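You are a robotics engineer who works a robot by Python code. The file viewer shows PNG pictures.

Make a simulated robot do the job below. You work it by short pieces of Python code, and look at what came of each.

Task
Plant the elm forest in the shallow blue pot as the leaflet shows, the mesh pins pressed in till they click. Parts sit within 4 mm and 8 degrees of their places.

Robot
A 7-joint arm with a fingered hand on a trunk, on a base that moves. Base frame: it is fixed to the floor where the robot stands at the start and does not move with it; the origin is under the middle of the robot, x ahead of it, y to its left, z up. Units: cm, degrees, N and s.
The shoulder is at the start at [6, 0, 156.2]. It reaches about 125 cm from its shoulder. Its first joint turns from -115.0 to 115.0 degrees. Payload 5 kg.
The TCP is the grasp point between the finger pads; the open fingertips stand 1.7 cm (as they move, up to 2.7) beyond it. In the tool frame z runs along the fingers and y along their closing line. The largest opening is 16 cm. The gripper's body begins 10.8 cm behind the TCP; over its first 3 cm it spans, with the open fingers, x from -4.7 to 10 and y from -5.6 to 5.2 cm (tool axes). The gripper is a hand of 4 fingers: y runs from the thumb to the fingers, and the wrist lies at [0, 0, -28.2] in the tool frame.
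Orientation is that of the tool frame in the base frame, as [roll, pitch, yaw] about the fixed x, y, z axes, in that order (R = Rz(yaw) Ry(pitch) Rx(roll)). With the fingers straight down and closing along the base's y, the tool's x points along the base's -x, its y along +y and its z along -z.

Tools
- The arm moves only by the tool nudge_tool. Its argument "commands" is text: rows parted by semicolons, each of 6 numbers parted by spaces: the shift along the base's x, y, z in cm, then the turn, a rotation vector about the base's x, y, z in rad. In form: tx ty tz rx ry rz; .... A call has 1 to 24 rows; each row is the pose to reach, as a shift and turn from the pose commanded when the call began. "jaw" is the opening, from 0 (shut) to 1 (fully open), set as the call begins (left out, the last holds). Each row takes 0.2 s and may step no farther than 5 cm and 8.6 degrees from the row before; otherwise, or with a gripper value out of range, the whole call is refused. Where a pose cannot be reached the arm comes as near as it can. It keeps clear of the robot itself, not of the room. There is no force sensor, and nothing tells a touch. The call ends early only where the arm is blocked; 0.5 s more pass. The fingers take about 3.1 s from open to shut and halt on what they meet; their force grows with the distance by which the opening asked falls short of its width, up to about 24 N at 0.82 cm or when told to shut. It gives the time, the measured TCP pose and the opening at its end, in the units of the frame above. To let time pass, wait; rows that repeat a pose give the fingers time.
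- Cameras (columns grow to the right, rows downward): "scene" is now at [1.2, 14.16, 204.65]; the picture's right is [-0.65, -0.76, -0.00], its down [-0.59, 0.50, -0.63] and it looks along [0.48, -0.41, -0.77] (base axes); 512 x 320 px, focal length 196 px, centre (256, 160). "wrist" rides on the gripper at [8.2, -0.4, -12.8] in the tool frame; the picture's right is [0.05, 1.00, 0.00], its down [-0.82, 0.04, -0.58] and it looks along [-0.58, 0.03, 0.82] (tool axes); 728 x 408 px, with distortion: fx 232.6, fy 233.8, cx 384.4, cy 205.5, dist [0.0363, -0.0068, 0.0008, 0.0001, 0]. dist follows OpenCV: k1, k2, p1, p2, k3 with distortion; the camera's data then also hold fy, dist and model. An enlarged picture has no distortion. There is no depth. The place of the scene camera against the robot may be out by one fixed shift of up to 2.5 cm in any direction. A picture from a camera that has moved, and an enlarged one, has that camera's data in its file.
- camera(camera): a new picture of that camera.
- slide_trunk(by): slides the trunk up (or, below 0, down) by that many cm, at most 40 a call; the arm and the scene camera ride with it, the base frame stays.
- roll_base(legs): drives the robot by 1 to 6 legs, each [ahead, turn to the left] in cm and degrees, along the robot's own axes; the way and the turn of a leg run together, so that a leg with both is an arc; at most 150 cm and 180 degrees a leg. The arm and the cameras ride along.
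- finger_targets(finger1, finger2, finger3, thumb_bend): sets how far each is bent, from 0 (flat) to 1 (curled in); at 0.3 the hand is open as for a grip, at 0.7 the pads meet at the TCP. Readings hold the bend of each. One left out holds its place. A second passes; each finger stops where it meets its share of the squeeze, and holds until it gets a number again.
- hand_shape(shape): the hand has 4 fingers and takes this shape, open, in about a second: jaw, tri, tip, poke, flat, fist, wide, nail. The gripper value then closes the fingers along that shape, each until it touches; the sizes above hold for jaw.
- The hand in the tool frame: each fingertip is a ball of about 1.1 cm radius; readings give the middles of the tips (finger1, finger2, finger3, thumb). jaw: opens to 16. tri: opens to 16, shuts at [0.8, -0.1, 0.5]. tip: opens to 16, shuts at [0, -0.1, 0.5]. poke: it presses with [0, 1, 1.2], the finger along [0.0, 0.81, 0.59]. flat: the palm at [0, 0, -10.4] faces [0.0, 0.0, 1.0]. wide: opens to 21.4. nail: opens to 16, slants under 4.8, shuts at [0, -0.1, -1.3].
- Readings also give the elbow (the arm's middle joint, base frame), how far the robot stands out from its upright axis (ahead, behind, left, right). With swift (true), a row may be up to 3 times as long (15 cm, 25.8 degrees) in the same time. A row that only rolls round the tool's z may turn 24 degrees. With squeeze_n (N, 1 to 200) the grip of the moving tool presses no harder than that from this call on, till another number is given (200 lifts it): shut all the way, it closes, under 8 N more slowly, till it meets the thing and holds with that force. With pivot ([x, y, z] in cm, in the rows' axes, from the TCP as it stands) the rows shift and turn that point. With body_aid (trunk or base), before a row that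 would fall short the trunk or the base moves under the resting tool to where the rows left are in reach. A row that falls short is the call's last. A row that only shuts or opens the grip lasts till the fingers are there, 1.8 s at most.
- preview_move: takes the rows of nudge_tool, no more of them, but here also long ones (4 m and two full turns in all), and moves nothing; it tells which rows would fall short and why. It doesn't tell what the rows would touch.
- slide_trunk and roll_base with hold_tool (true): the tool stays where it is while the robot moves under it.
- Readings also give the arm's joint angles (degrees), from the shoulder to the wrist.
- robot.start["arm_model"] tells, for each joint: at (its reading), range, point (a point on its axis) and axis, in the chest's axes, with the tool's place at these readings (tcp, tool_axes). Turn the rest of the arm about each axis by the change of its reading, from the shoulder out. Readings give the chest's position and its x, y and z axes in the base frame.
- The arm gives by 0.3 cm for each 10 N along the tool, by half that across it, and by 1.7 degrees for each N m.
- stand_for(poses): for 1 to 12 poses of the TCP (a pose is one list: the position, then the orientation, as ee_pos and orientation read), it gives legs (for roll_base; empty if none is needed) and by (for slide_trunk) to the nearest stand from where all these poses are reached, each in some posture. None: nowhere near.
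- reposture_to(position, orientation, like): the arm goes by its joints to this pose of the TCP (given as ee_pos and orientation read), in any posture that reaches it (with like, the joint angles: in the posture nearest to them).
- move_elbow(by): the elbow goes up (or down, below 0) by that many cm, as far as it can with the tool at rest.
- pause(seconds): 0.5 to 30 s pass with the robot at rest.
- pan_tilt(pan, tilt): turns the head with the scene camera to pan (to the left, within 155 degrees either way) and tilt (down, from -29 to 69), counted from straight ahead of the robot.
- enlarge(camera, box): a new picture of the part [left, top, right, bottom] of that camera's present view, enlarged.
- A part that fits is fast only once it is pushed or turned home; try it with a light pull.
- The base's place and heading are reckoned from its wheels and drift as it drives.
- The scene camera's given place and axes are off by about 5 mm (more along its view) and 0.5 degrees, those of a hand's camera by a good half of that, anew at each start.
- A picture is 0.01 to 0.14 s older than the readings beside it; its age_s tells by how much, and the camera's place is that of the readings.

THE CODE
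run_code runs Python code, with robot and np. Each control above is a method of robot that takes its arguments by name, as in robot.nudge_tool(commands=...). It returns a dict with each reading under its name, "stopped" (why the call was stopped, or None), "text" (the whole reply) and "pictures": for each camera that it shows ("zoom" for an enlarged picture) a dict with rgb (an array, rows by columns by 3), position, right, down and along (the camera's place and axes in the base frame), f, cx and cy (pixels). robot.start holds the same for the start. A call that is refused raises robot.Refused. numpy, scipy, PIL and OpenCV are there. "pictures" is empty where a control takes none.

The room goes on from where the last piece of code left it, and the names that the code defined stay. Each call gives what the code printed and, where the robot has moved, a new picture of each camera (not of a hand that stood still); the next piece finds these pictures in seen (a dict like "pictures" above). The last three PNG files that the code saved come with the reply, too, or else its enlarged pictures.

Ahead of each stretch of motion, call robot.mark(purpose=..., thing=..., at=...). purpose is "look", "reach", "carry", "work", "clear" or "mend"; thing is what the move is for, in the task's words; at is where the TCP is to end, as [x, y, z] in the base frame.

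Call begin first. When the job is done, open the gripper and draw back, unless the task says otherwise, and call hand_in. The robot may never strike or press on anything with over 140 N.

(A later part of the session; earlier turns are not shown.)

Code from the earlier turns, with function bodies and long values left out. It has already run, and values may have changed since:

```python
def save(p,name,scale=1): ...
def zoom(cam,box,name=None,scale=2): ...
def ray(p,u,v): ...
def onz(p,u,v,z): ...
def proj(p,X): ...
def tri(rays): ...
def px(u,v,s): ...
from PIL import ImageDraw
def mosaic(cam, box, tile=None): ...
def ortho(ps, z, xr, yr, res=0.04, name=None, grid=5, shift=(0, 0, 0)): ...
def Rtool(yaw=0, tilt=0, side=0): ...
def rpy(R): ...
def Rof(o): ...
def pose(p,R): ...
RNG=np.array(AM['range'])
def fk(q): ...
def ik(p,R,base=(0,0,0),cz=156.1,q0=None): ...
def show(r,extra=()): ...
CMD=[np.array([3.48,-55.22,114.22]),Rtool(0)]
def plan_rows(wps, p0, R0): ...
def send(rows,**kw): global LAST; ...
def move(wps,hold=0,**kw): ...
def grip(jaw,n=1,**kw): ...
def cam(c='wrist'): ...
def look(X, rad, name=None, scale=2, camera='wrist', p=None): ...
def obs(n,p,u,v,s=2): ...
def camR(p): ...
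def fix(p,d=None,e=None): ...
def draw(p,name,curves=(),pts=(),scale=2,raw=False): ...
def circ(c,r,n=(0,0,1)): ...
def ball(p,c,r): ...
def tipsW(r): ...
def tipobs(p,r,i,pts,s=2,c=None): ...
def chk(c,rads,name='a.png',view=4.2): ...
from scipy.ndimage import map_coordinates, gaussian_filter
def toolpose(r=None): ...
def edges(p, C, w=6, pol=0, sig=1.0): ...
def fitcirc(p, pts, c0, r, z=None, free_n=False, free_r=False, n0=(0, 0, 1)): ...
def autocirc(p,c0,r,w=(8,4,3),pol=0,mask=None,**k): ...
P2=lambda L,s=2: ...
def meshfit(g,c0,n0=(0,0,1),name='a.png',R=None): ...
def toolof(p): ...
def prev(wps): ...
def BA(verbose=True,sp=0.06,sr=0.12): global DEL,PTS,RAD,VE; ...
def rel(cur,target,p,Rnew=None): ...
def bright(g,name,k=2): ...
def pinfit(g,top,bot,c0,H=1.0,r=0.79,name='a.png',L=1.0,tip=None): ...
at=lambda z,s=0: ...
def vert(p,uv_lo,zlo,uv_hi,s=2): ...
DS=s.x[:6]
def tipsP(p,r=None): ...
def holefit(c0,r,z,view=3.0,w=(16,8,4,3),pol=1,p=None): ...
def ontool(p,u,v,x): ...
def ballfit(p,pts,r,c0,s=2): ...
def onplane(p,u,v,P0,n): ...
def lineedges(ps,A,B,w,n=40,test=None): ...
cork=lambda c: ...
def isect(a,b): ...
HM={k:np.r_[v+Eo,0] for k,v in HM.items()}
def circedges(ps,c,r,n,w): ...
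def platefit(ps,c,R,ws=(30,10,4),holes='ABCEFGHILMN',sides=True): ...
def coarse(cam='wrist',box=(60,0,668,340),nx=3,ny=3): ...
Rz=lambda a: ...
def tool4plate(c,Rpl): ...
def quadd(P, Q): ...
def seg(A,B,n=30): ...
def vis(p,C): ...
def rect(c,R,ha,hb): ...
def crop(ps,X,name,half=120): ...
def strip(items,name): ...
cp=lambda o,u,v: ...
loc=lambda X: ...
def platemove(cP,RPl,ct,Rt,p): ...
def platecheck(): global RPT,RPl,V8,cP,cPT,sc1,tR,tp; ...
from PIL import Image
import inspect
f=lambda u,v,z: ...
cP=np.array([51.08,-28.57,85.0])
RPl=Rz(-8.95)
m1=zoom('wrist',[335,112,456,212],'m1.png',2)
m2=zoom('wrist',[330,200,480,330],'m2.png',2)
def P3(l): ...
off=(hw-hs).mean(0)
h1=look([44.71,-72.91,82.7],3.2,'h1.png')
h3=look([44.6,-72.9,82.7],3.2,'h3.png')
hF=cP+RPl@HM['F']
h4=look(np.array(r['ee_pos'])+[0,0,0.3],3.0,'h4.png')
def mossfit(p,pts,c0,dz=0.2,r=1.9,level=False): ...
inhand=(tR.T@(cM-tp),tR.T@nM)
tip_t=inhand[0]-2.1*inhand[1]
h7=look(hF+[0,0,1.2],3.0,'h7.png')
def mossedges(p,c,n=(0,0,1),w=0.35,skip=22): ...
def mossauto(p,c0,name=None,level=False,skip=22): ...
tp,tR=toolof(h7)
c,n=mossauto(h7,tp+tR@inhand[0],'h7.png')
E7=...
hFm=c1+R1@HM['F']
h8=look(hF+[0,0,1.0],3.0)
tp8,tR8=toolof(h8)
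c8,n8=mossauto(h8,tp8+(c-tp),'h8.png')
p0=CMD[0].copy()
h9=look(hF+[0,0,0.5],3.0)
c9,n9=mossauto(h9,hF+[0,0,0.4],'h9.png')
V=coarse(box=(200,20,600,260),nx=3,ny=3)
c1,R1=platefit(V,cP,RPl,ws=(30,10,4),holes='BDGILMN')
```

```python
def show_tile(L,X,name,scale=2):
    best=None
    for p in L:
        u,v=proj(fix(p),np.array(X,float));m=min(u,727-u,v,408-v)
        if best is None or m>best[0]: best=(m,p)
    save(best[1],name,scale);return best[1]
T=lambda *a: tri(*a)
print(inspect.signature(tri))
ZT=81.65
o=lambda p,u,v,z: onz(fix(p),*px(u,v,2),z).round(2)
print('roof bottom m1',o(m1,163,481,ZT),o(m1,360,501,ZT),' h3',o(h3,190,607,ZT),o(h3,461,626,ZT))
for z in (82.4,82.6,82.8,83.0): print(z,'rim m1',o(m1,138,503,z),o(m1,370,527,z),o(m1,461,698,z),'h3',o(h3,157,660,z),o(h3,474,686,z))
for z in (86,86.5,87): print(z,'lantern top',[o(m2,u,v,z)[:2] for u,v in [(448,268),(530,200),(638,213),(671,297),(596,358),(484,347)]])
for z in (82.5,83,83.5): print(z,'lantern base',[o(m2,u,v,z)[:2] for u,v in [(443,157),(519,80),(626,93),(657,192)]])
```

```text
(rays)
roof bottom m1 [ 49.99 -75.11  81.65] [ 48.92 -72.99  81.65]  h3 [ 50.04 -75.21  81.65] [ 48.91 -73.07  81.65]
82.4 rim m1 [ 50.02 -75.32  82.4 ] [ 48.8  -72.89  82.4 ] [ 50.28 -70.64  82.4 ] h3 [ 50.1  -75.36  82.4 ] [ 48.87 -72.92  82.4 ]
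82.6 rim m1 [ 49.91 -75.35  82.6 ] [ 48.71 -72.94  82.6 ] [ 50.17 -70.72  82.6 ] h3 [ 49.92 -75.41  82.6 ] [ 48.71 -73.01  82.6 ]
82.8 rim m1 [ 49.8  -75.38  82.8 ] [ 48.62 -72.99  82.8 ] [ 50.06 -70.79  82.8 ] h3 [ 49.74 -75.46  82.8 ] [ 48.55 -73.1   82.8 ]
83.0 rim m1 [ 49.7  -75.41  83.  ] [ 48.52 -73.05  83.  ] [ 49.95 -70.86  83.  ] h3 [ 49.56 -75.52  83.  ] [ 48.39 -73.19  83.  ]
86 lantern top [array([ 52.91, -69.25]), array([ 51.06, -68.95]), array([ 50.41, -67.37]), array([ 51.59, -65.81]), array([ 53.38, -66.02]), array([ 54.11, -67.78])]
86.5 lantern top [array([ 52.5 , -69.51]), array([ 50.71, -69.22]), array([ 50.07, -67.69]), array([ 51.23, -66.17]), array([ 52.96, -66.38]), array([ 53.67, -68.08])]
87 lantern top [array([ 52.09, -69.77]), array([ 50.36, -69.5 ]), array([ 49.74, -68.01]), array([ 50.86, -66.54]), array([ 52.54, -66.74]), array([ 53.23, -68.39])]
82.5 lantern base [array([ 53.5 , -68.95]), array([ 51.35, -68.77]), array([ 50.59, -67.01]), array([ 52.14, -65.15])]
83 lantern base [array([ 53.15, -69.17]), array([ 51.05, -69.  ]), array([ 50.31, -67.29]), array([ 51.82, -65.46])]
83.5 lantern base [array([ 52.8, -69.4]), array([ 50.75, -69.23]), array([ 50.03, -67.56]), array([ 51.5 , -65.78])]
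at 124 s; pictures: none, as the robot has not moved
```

```python
print(RNG)
for P in ([47.7,-53.1,82.1],[46.7,-59.65,82.1],cP+RPl@HM['M'],cP+RPl@HM['L']):
    for yw in (110,146,159,171):
        print(np.round(P,1),yw,ik(np.array(P,float),Rtool(yw,0,3.5),cz=130.2))
```

```text
[[-112.  112.]
 [ -18.  155.]
 [-147.  147.]
 [   2.  147.]
 [-164.  164.]
 [-115.  115.]
 [-172.  172.]]
[ 47.7 -53.1  82.1] 110 (array([  42.01852878,   61.6253443 ,  -11.43226892,   95.56699203,
       -164.        ,  -25.51729742,  -82.21790278]), np.float64(0.0004997060854671624))
[ 47.7 -53.1  82.1] 146 (array([  42.42054456,   60.95899672,  -10.69378374,   97.34949215,
       -164.        ,  -22.07652389, -118.43169887]), np.float64(0.0008163964918318475))
[ 47.7 -53.1  82.1] 159 (array([  42.9954513 ,   60.69441256,  -10.05235896,   97.94221289,
       -164.        ,  -20.90353103, -131.75340082]), np.float64(0.0009607976306783424))
[ 47.7 -53.1  82.1] 171 (array([  43.70479777,   60.46078181,   -9.31540155,   98.42196471,
       -164.        ,  -19.94264337, -144.15472491]), np.float64(0.0011032963121349526))
[ 46.7 -59.6  82.1] 110 (array([  45.70428598,   64.52425823,  -12.63053703,   87.49223241,
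       -163.99999994,  -30.66471172,  -85.26116518]), np.float64(0.0006244327778903917))
[ 46.7 -59.6  82.1] 146 (array([  46.16001903,   63.73483449,  -11.79656799,   89.431057  ,
       -164.        ,  -27.18570764, -121.58888198]), np.float64(0.0008647350236254697))
[ 46.7 -59.6  82.1] 159 (array([  46.7147485 ,   63.43601604,  -11.13960681,   90.05400885,
       -164.        ,  -26.03921973, -134.93219792]), np.float64(0.0009890983342021448))
[ 46.7 -59.6  82.1] 171 (array([  47.38550352,   63.17782255,  -10.40035292,   90.54713199,
       -164.        ,  -25.12088436, -147.34100286]), np.float64(0.0011156937199186653))
[ 42.9 -32.8  85. ] 110 (array([  34.01969594,   50.89500336,   -6.58955728,  123.63972345,
       -164.        ,   -7.80451504,  -74.16787307]), np.float64(0.0005171859193466202))
[ 42.9 -32.8  85. ] 146 (array([  34.17043122,   50.61904122,   -6.08444072,  125.04216828,
       -164.        ,   -4.431152  , -109.98542802]), np.float64(0.000951949517933665))
[ 42.9 -32.8  85. ] 159 (array([  34.82469834,   50.49371898,   -5.45285303,  125.55125236,
       -164.        ,   -3.17409439, -123.23414539]), np.float64(0.0011352155747568142))
[ 42.9 -32.8  85. ] 171 (array([  35.69267296,   50.37927672,   -4.682386  ,  125.98563043,
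       -164.        ,   -2.08669673, -135.61272386]), np.float64(0.0013147871584530196))
[ 44.  -26.9  85. ] 110 (array([  28.45024174,   50.27508071,   -5.64073648,  127.12475608,
       -162.0293    ,   -5.14647573,  -70.08099413]), np.float64(0.0005484528402717681))
[ 44.  -26.9  85. ] 146 (array([  28.41189434,   50.07417606,   -5.19507418,  128.45240229,
       -164.        ,   -1.80460288, -103.75337111]), np.float64(0.0009460917787614144))
[ 44.  -26.9  85. ] 159 (array([  28.94444123,   49.98217055,   -4.65860595,  128.9585767 ,
       -164.        ,   -0.51661688, -116.92559622]), np.float64(0.0011290751729995173))
[ 44.  -26.9  85. ] 171 (array([  29.72287285,   49.89575532,   -3.96228063,  129.40244473,
       -164.        ,    0.62931547, -129.24579104]), np.float64(0.0013106593475435328))
at 124 s; pictures: none, as the robot has not moved
```

```python
cP=np.array([51.03,-28.58,85.0])
p0=CMD[0].copy()
Rm=Rtool(20,0,3.5)
robot.mark(purpose="reach", thing="moss", at=[45.75,-66.2,82.1])
r=move([(p0+[0,0,2.2],None,1.2,0.8),([48.2,-44,90],Rtool(28,0,3.5),3.5,1.5),([46.0,-62,88.5],Rm,4.6,1.5),([45.75,-66.2,83.9],Rm,2.2)])
k1=look([45.75,-66.2,82.4],3.0)
c,n=mossauto(k1,[45.8,-66.2,82.35],'k1.png',skip=0);print(toolof(k1)[0])
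```

```text
t 126.6 pos [45.79, -66.37, 83.94] ori [176.2, 0.2, -159.8] gap 4.87 stopped None
 tips [[2.92, 12.44, -1.47], [-0.01, 3.41, -1.22], [-3.0, 12.35, -1.51], [0.01, -3.74, -1.35]] bend [0.02, 0.62, 0.02, 0.45] q [35.5, 75.5, -41.9, 76.0, -124.3, -53.8, -22.1] chest [0.11, -0.06, 130.1]
 cmd [ 45.75 -66.2   83.9 ] err [ 0.04 -0.17  0.04] [ 0.35 -0.08  0.2 ]
moss [ 45.709 -66.217  82.347] [0.005 0.009 1.   ] res 0.01 120
[ 45.66650585 -66.13750127  83.75679764]
at 127 s; pictures: scene, wrist, k1.png
```

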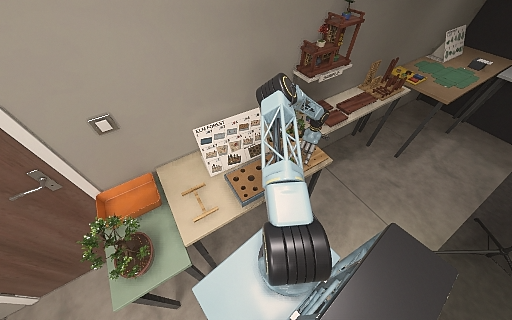

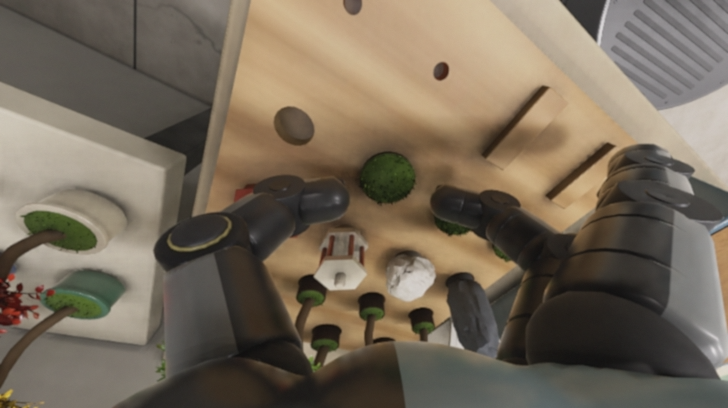

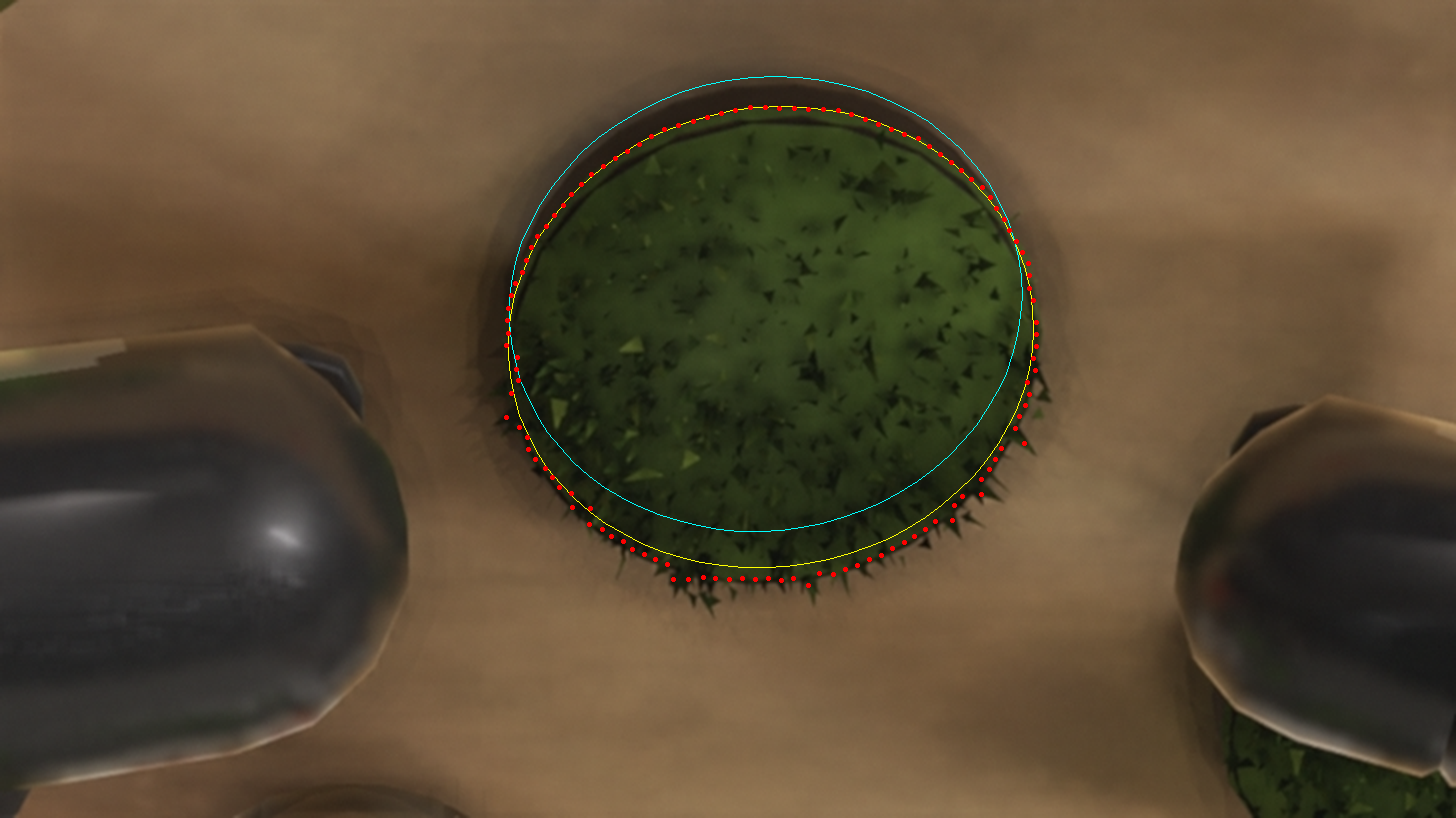

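```python
K1=[zoom('wrist',[290,215,450,305]),zoom('wrist',[380,240,540,360]),zoom('wrist',[270,265,450,365])]
def mosspick(p,c):
    tgt=c+[0,0,-0.14]+CMD[1]@[0,0.15,0]
    pn,Rn=rel(toolof(p)[0],tgt,p)
    move([(pn,Rn,0.9)])
    r=grip(0.0,squeeze_n=5)
    return r
r=mosspick(k1,c)
hJ=cP+RPl@HM['J'];print(hJ)
if 2.3<r['finger_gap']<3.3:
    robot.mark(purpose="carry", thing="moss", at=[float(hJ[0]),float(hJ[1]),85.6])
    p0=CMD[0].copy()
    r=move([(p0+[0,0,1.7],None,0.8),(p0+[0,1.5,6.5],None,2.6,1.2),([45.5,-48,90],None,4.6,1.5),(hJ+[0,-3.5,4.2],None,4.8,1.5),(hJ+[0,0,2.6]+Rm@[0,0.15,0],None,1.8)])
    k2=look(hJ+[0,0,2.0],3.0)
    c,n=mossauto(k2,toolof(k2)[0]+[0,0,0.15],'k2.png');print(toolof(k2)[0])
    V=coarse(box=(150,0,600,260),nx=3,ny=3);c1,R1=platefit(V,cP,RPl,ws=(30,10,4),holes='ACEHIKLM');print(c1+R1@HM['J'],c-1.9*n)
```

```text
t 127.2 pos [45.87, -66.18, 82.19] ori [176.4, 0.3, -159.9] gap 4.87 stopped None
 tips [[2.92, 12.44, -1.47], [-0.01, 3.41, -1.22], [-3.0, 12.35, -1.51], [0.01, -3.74, -1.35]] bend [0.02, 0.62, 0.02, 0.45] q [35.6, 76.7, -41.5, 75.4, -123.7, -53.1, -22.1] chest [0.12, -0.11, 130.1]
 cmd [ 45.74 -66.14  82.36] err [ 0.13 -0.04 -0.17] [ 0.2  -0.25  0.1 ]
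t 128.9 pos [45.79, -66.14, 82.47] ori [176.6, 0.4, -159.9] gap 2.71 stopped None
 tips [[2.98, 11.3, -0.58], [0.01, 2.19, -1.24], [-3.05, 11.39, -0.55], [-0.03, -2.91, -1.43]] bend [0.12, 0.7, 0.11, 0.52] q [35.6, 76.6, -41.5, 75.4, -123.7, -53.1, -22.1] chest [0.1, -0.08, 130.1]
 cmd [ 45.74 -66.14  82.36] err [ 0.05 -0.    0.11] [ 0.04 -0.41  0.1 ]
[ 45.38983278 -14.8371131   85.        ]
t 132.8 pos [45.21, -14.61, 87.52] ori [176.6, 0.1, -159.9] gap 0.01 stopped None
 tips [[2.99, 10.07, 0.19], [-0.06, 0.53, -1.21], [-3.0, 10.01, 0.24], [0.04, -1.22, -1.42]] bend [0.23, 0.76, 0.23, 0.85] q [1.5, 49.1, -22.0, 134.3, -92.2, -19.3, -34.7] chest [0.03, -0.02, 130.24]
 cmd [ 45.34 -14.7   87.61] err [-0.13  0.09 -0.09] [-0.06 -0.13  0.1 ]
moss [ 45.015 -14.052  87.65 ] [-0. -0.  1.] res 0.0 1
[ 45.22742288 -14.63497404  87.52421349]
plate [ 51.    -28.646  85.091] rpy [-0.08  0.   -9.09] n 170 med 0.009 inl 1.0
[ 45.39492875 -14.88845317  85.0729202 ] [ 45.01475251 -14.05213366  85.74997961]
at 133 s; pictures: scene, wrist, k2.png
```

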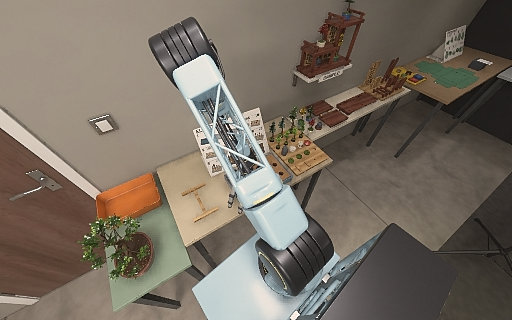

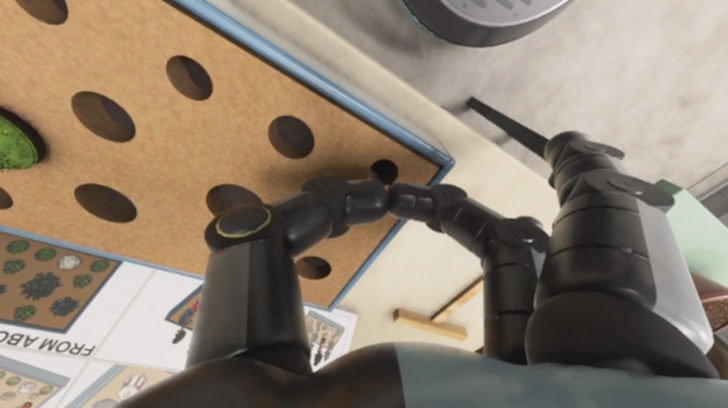

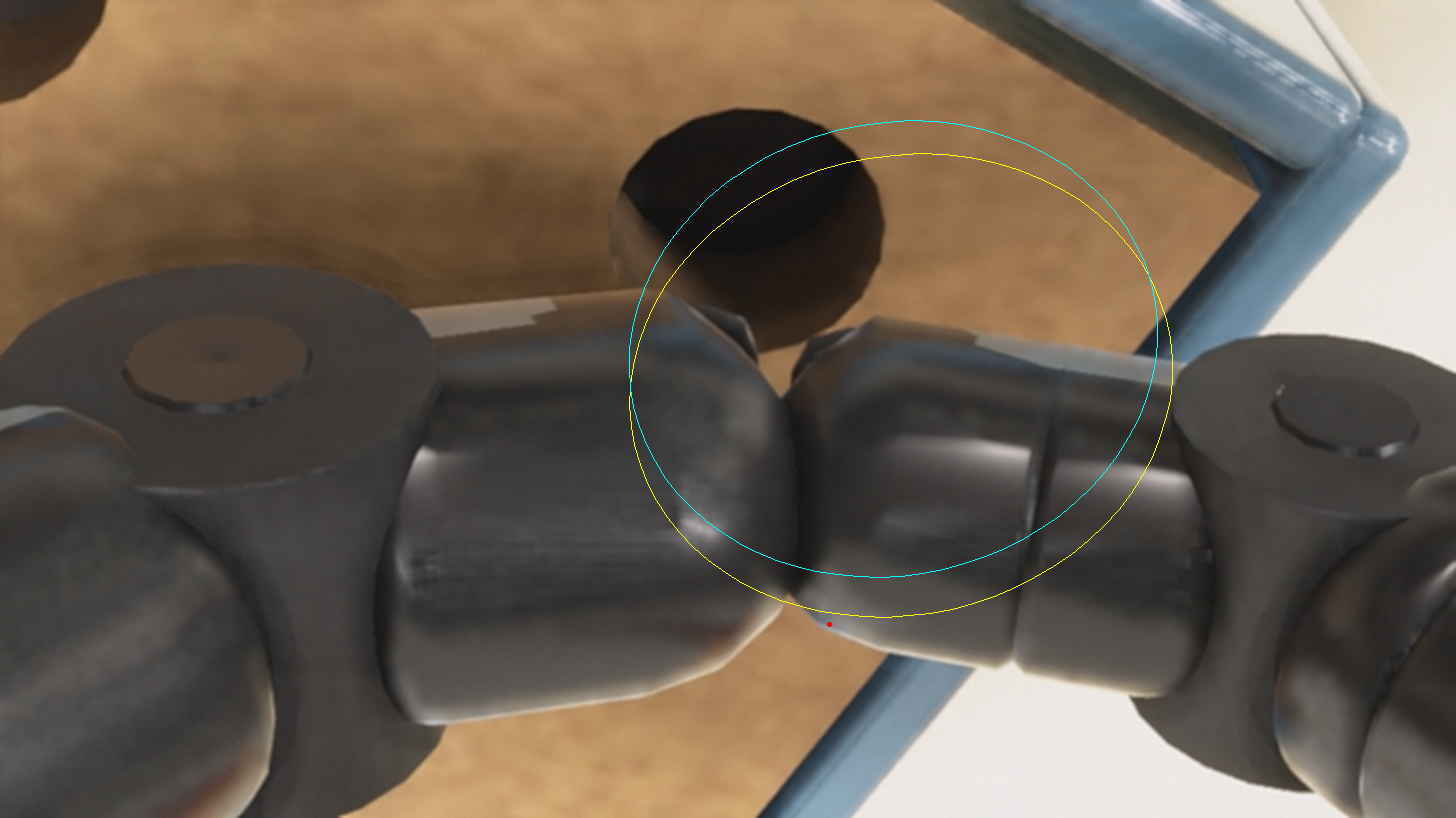

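```python
s4=zoom('scene',[265,130,340,180],'s4.png',3)
f=lambda u,v,z: (onz(fix(s4,DS),(u+0.5)/3-0.5,(v+0.5)/3-0.5,z)+off).round(2)
```

```text
at 133 s; pictures: s4.png
```

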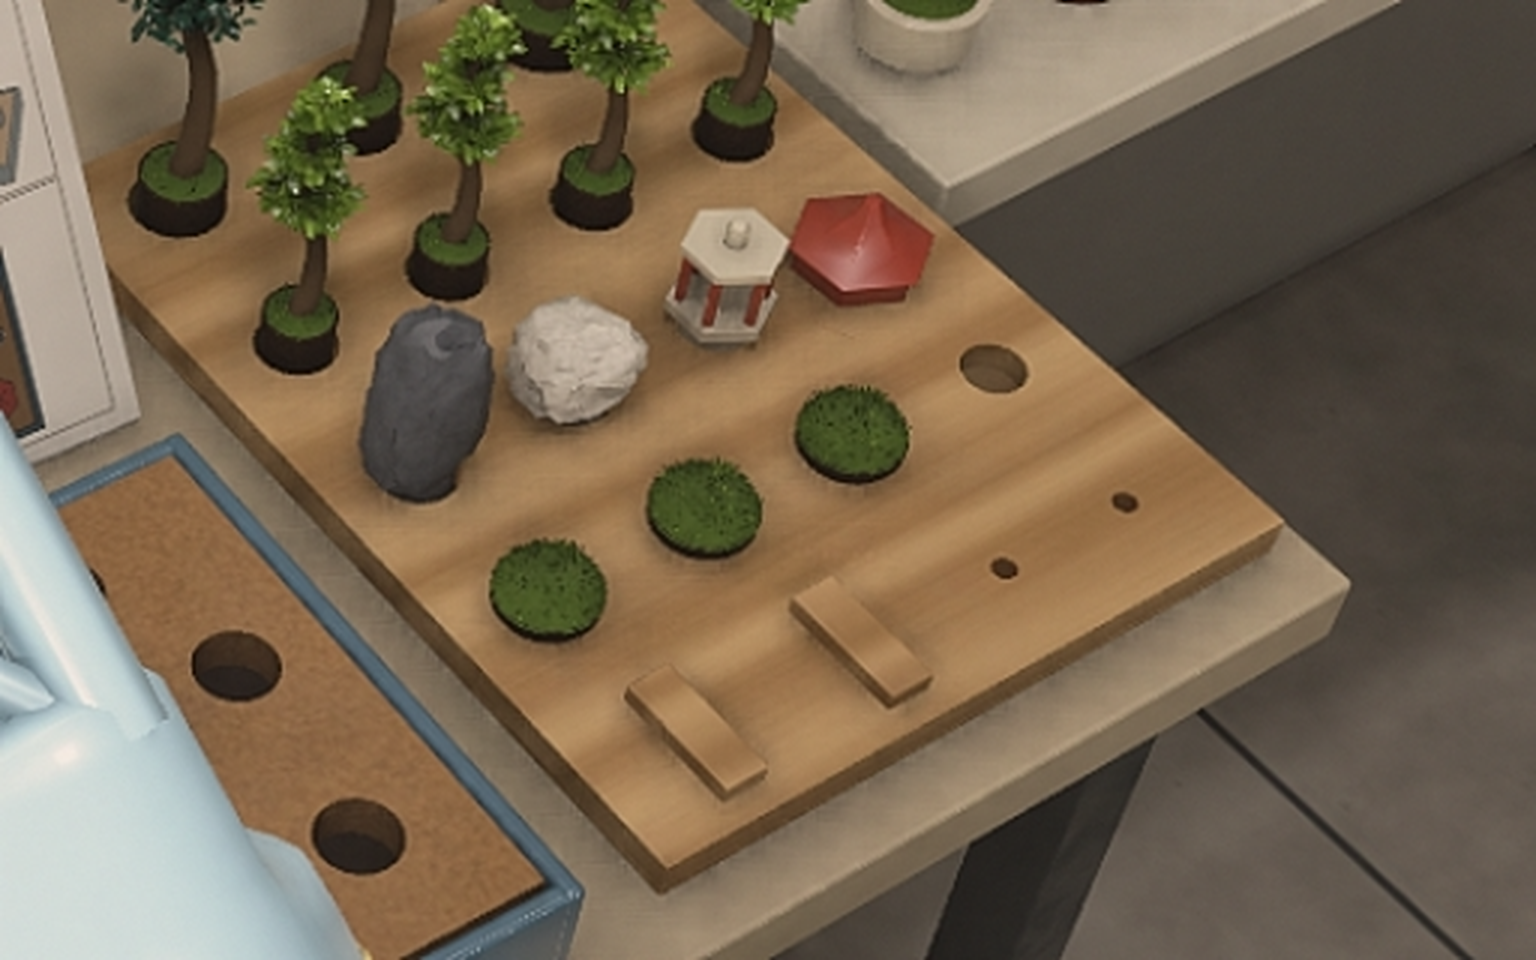

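```python
robot.mark(purpose="mend", thing="moss", at=[45.7,-66.2,81.9])
p0=CMD[0].copy()
r=move([(p0+[0,-5,2.2],None,3.0,1.2),([45.8,-50,90],None,4.8,1.5),([45.8,-62,88.5],Rm,4.6,1.5),([45.7,-66.15,83.9],Rm,2.2)],jaw=0.3)
k1=look([45.75,-66.2,82.4],3.0)
c,n=mossauto(k1,[45.7,-66.2,82.35],skip=0);print(toolof(k1)[0])
def mosspick(p,c,dz=-0.5):
    tgt=c+[0,0,dz]+CMD[1]@[0,0.15,0]
    pn,Rn=rel(toolof(p)[0],tgt,p)
    move([(pn,Rn,0.9)])
    r=grip(0.0,squeeze_n=5)
    return r
if abs(n[2])>0.998 and np.linalg.norm(c[:2]-[45.7,-66.2])<0.4:
    r=mosspick(k1,c)
    k3=look(c,3.0);c,n=mossauto(k3,c,'k3.png');print(c-toolof(k3)[0])
```

```text
t 136.1 pos [45.7, -66.05, 83.74] ori [176.3, 0.1, -159.9] gap 4.83 stopped None
 tips [[3.05, 12.54, -1.52], [-0.05, 3.48, -1.2], [-3.0, 12.4, -1.48], [-0.01, -3.71, -1.37]] bend [0.01, 0.62, 0.02, 0.45] q [35.3, 75.5, -41.8, 76.1, -124.5, -53.6, -21.8] chest [0.03, -0.03, 130.24]
 cmd [ 45.7  -66.15  83.9 ] err [ 0.    0.1  -0.16] [ 0.22 -0.03  0.1 ]
moss [ 45.66  -66.076  82.319] [0.003 0.002 1.   ] res 0.01 119
[ 45.73975781 -65.95210736  83.75895063]
t 137.1 pos [45.59, -66.16, 81.97] ori [176.4, 0.1, -159.9] gap 4.83 stopped None
 tips [[3.05, 12.54, -1.52], [-0.05, 3.48, -1.2], [-3.0, 12.4, -1.48], [-0.01, -3.71, -1.37]] bend [0.01, 0.62, 0.02, 0.45] q [35.8, 76.9, -41.3, 75.3, -123.7, -52.7, -22.1] chest [0.03, -0.05, 130.24]
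 cmd [ 45.57 -66.13  81.97] err [ 0.02 -0.03  0.  ] [ 0.13 -0.06  0.1 ]
t 138.6 pos [45.54, -66.12, 81.99] ori [176.4, 0.1, -160.0] gap 3.01 stopped None
 tips [[3.04, 11.56, -0.77], [0.02, 2.37, -1.23], [-2.91, 11.57, -0.75], [0.02, -2.94, -1.47]] bend [0.1, 0.69, 0.09, 0.51] q [35.8, 76.9, -41.2, 75.5, -123.7, -52.6, -22.2] chest [0.03, -0.04, 130.24]
 cmd [ 45.57 -66.13  81.97] err [-0.03  0.01  0.02] [ 0.13 -0.06  0.  ]
moss [ 45.654 -66.248  82.335] [ 0.003 -0.004  1.   ] res 0.01 89
[ 0.11645809 -0.17255017  0.37443647]
at 139 s; pictures: scene, wrist, k3.png
```

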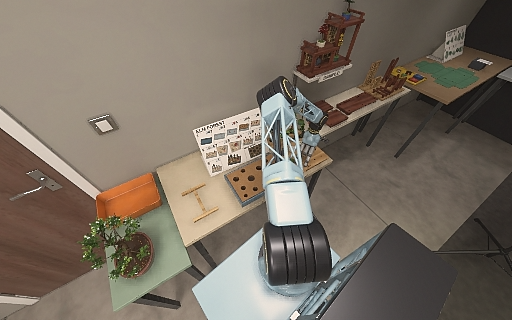

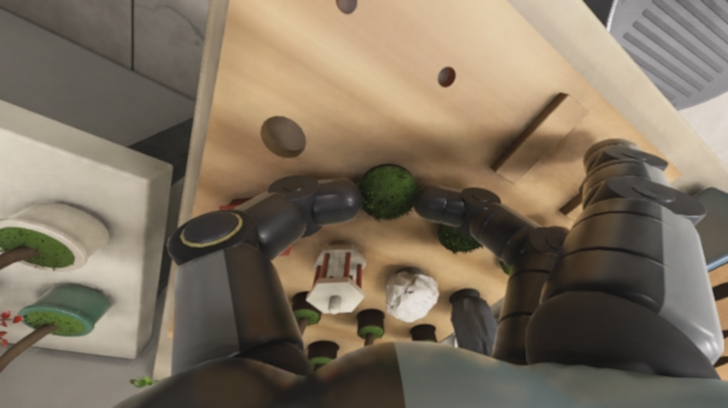

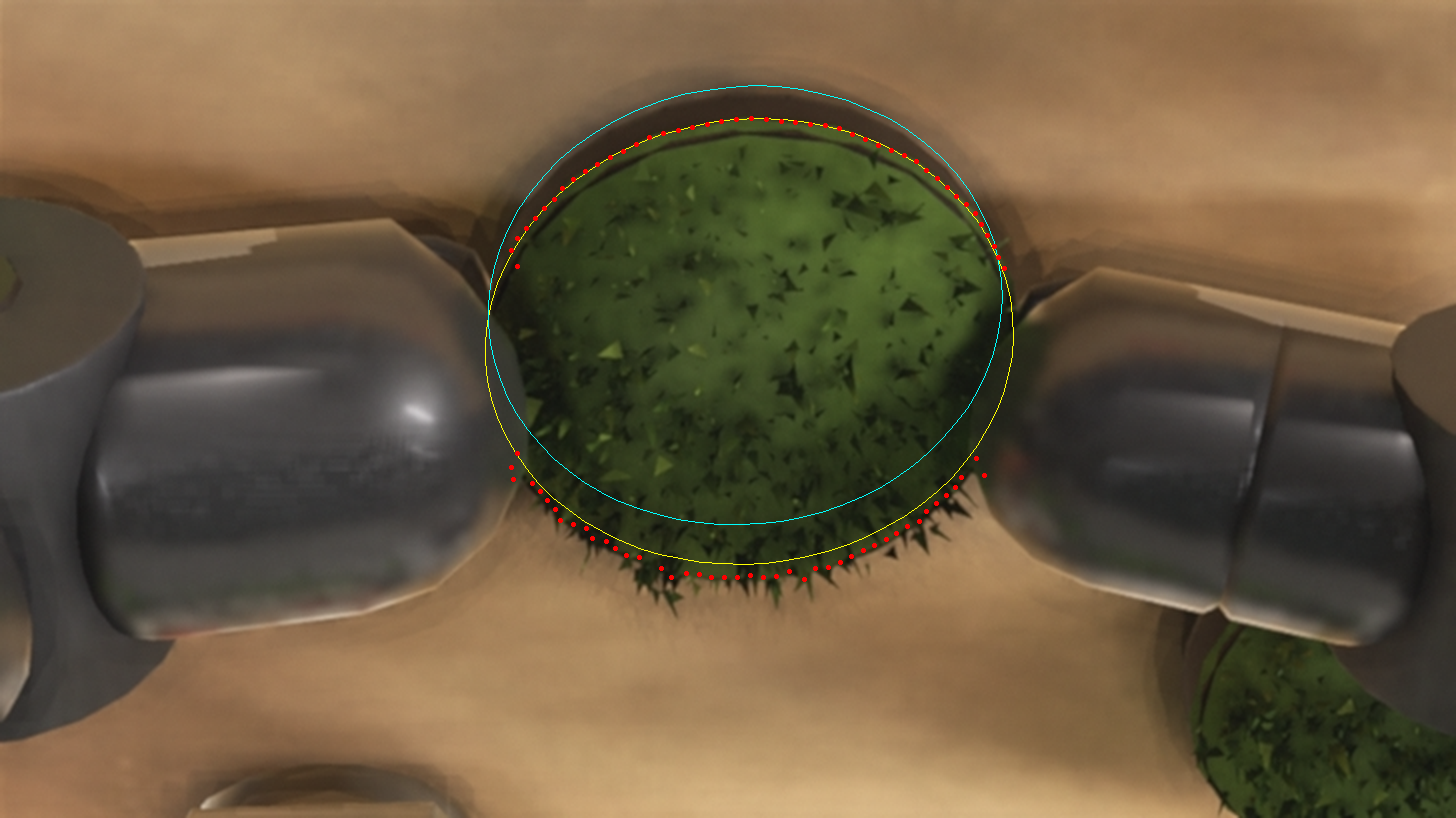

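```python
robot.mark(purpose="carry", thing="moss", at=[float(hJ[0]),float(hJ[1]),85.35])
p0=CMD[0].copy()
r=move([(p0+[0,0,1.7],None,0.8),(p0+[0,0.3,4.0],None,2.3)])
def mosshover(k,holes):
    h=cP+RPl@HM[k]
    p=look(h+[0,0,2.0],3.0)
    c,n=mossauto(p,toolof(p)[0]+[0,0,0.3],'k2.png')
    V=coarse(box=(100,0,600,260),nx=3,ny=3);c1,R1=platefit(V,cP,RPl,ws=(30,10,4),holes=holes)
    hm=c1+R1@HM[k];tip=c-1.9*n;print('tcp',toolof(p)[0].round(2),'hole',hm.round(3),'tip',tip.round(3),'d',(hm-tip).round(3))
    return p,c,n,hm
if 2.3<r['finger_gap']<3.3:
    r=move([(p0+[0,4,7.0],None,3.5,1.2),([45.5,-48,90],None,4.8,1.5),(hJ+[0,-3.5,4.0],None,4.8,1.5),(hJ+[-0.05,0,2.2]+Rm@[0,0.2,0],None,1.8)])
    k2,c,n,hm=mosshover('J','ACEHIKLM')
```

```text
t 139.9 pos [45.51, -65.82, 85.92] ori [176.4, 0.2, -160.0] gap 2.83 stopped None
 tips [[3.04, 10.02, 0.18], [0.02, 2.37, -1.23], [-3.02, 10.16, 0.2], [-0.04, -2.92, -1.42]] bend [0.22, 0.69, 0.22, 0.52] q [34.9, 73.1, -41.9, 78.1, -125.5, -53.7, -22.0] chest [0.01, -0.03, 130.16]
 cmd [ 45.57 -65.83  85.97] err [-0.06  0.01 -0.05] [ 0.16 -0.15  0.  ]
t 142.9 pos [45.32, -14.61, 87.27] ori [176.6, 0.1, -160.0] gap 2.82 stopped None
 tips [[3.04, 10.02, 0.18], [0.02, 2.37, -1.23], [-3.06, 9.97, 0.21], [-0.04, -2.92, -1.42]] bend [0.22, 0.69, 0.23, 0.52] q [2.0, 49.3, -21.6, 133.9, -92.6, -19.0, -34.4] chest [0.07, 0.03, 130.2]
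 cmd [ 45.27 -14.65  87.21] err [0.05 0.04 0.06] [-0.06 -0.13 -0.  ]
moss [ 45.675 -14.863  87.352] [ 0.03  -0.04   0.999] res 0.01 83
plate [ 51.08  -28.553  84.931] rpy [ 0.05 -0.13 -9.03] n 202 med 0.015 inl 1.0
tcp [ 45.51 -14.67  87.14] hole [ 45.46  -14.802  84.926] tip [ 45.619 -14.788  85.455] d [-0.159 -0.014 -0.529]
at 143 s; pictures: scene, wrist, k2.png
```

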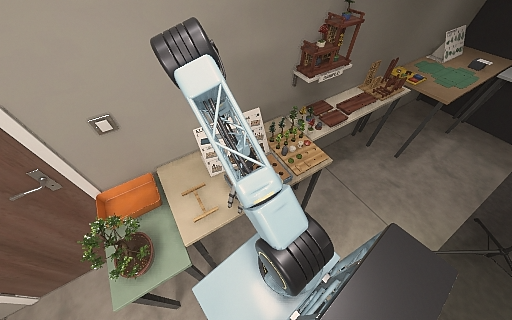

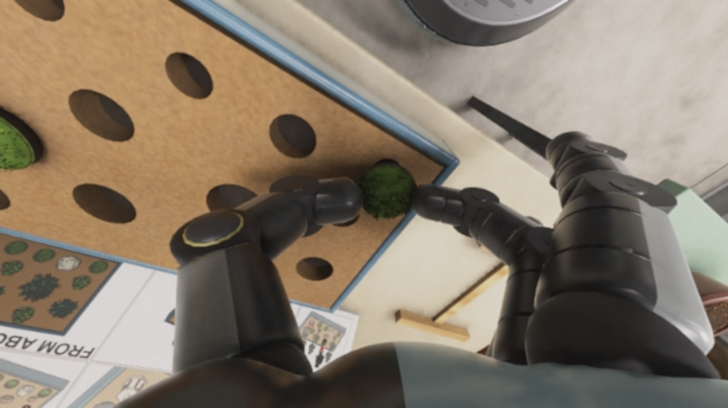

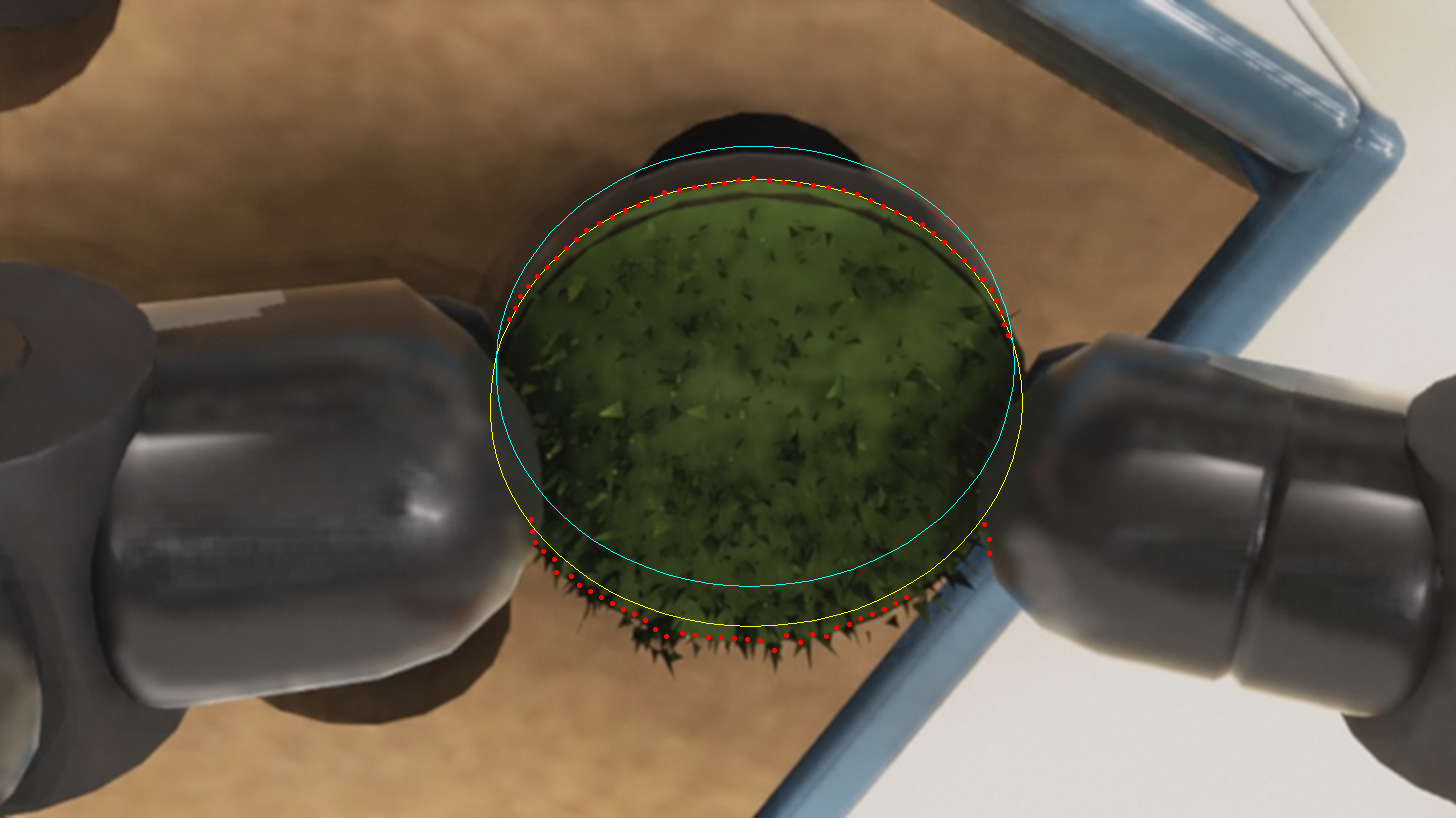

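```python
def mossplace(k,c,n,hm,holes):
    tip=c-1.9*n;d=hm-tip;p0=CMD[0].copy();dz=hm[2]+0.70-c[2]
    d2=0.5*(d+hm-c)
    move([(p0+[d[0],d[1],-0.3],None,0.4),(p0+[d2[0],d2[1],dz],None,0.5)])
    robot.mark(purpose="clear", thing="moss", at=[float(CMD[0][0]),float(CMD[0][1]),88.])
    grip(0.3)
    p=look(hm+[0,0,0.6],3.0);c,n=mossauto(p,hm+[0,0,0.7],'k4.png')
    V=coarse(box=(100,0,600,260),nx=3,ny=3);c1,R1=platefit(V,cP,RPl,ws=(30,10,4),holes=holes);print('seat',(c-(c1+R1@HM[k])).round(2))
mossplace('J',c,n,hm,'ACEHIKLM')
```

```text
t 143.9 pos [45.11, -14.55, 85.52] ori [176.5, 0.1, -159.9] gap 2.84 stopped None
 tips [[3.04, 10.02, 0.18], [0.02, 2.37, -1.23], [-3.06, 9.97, 0.21], [-0.04, -2.92, -1.42]] bend [0.22, 0.69, 0.23, 0.52] q [3.0, 51.5, -20.3, 133.5, -86.7, -18.7, -40.3] chest [0.11, 0.02, 130.2]
 cmd [ 45.08 -14.63  85.49] err [0.03 0.08 0.03] [ 0.03 -0.09  0.1 ]
t 145.4 pos [45.06, -14.56, 85.5] ori [176.5, 0.1, -159.9] gap 4.81 stopped None
 tips [[3.02, 12.43, -1.41], [0.04, 3.44, -1.19], [-3.0, 12.44, -1.49], [-0.04, -3.7, -1.39]] bend [0.02, 0.62, 0.02, 0.44] q [3.0, 51.5, -20.3, 133.5, -86.6, -18.7, -40.3] chest [0.09, 0.02, 130.2]
 cmd [ 45.08 -14.63  85.49] err [-0.02  0.07  0.01] [ 0.03 -0.09  0.1 ]
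moss [ 45.426 -14.779  85.625] [0.    0.004 1.   ] res 0.01 91
plate [ 51.147 -28.59   84.947] rpy [-0.03 -0.24 -9.03] n 175 med 0.011 inl 1.0
seat [-0.1   0.06  0.72]
at 145 s; pictures: scene, wrist, k4.png
```

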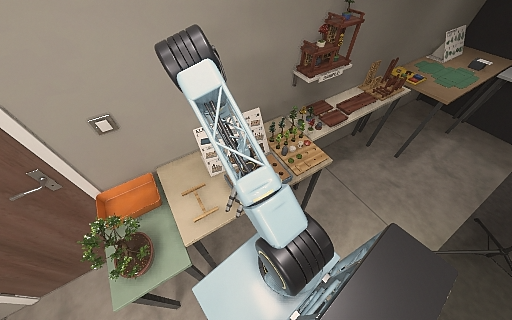

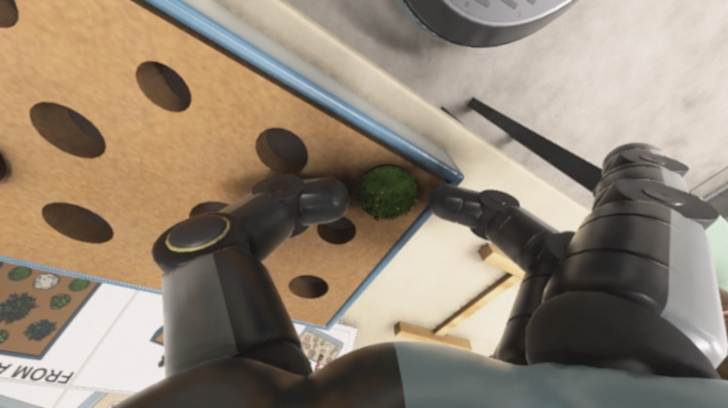

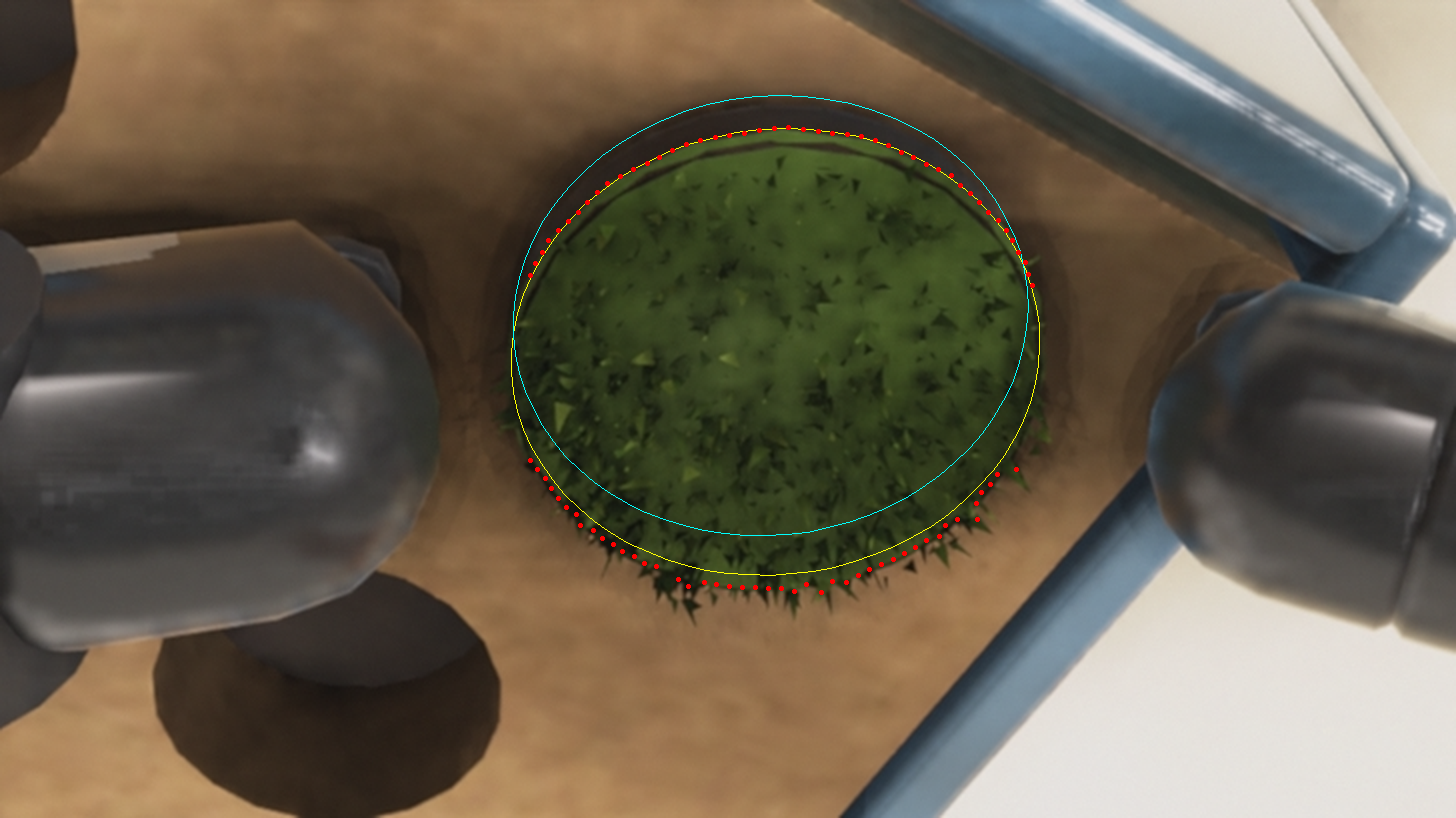

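```python
p0=CMD[0].copy()
Rm=Rtool(126,0,3.5)
wps=[(p0+[0,0,2.0],None,1.2,0.8),([45.5,-22,90],Rtool(40,0,3.5),3.5,1.5),([47.2,-51.5,89.5],Rm,4.6,1.2),([47.65,-53.1,86.8],Rm,2.0),([47.65,-53.1,83.9],Rm,1.6)]
t=prev(wps)
if 'every row' in t:
    robot.mark(purpose="reach", thing="moss", at=[47.65,-53.1,81.95])
    r=move(wps)
    k1=look([47.7,-53.1,82.4],3.0)
    c,n=mossauto(k1,[47.7,-53.1,82.35],'k1.png',skip=0);print(toolof(k1)[0])
```

```text
19 every row is in reach
fingertips at the last pose, as now bent (base frame): [[39.4, -62.8, 86.0], [44.9, -55.1, 85.3], [35.9, -57.9, 86.0], [50.7, -50.9, 85.0]]
t 149.7 pos [47.7, -53.11, 83.79] ori [176.7, 0.1, -54.1] gap 4.82 stopped None
 tips [[3.04, 12.56, -1.51], [0.04, 3.44, -1.19], [-2.97, 12.59, -1.52], [-0.04, -3.7, -1.39]] bend [0.01, 0.62, 0.01, 0.44] q [31.7, 62.5, -25.5, 97.2, -138.9, -29.9, -117.4] chest [-0.03, -0.02, 130.04]
 cmd [ 47.65 -53.1   83.9 ] err [ 0.05 -0.01 -0.11] [ 0.2 -0.1 -0.1]
moss [ 47.568 -53.062  82.256] [-0.002 -0.011  1.   ] res 0.011 118
[ 47.57354928 -53.12202564  83.74926809]
at 150 s; pictures: scene, wrist, k1.png
```

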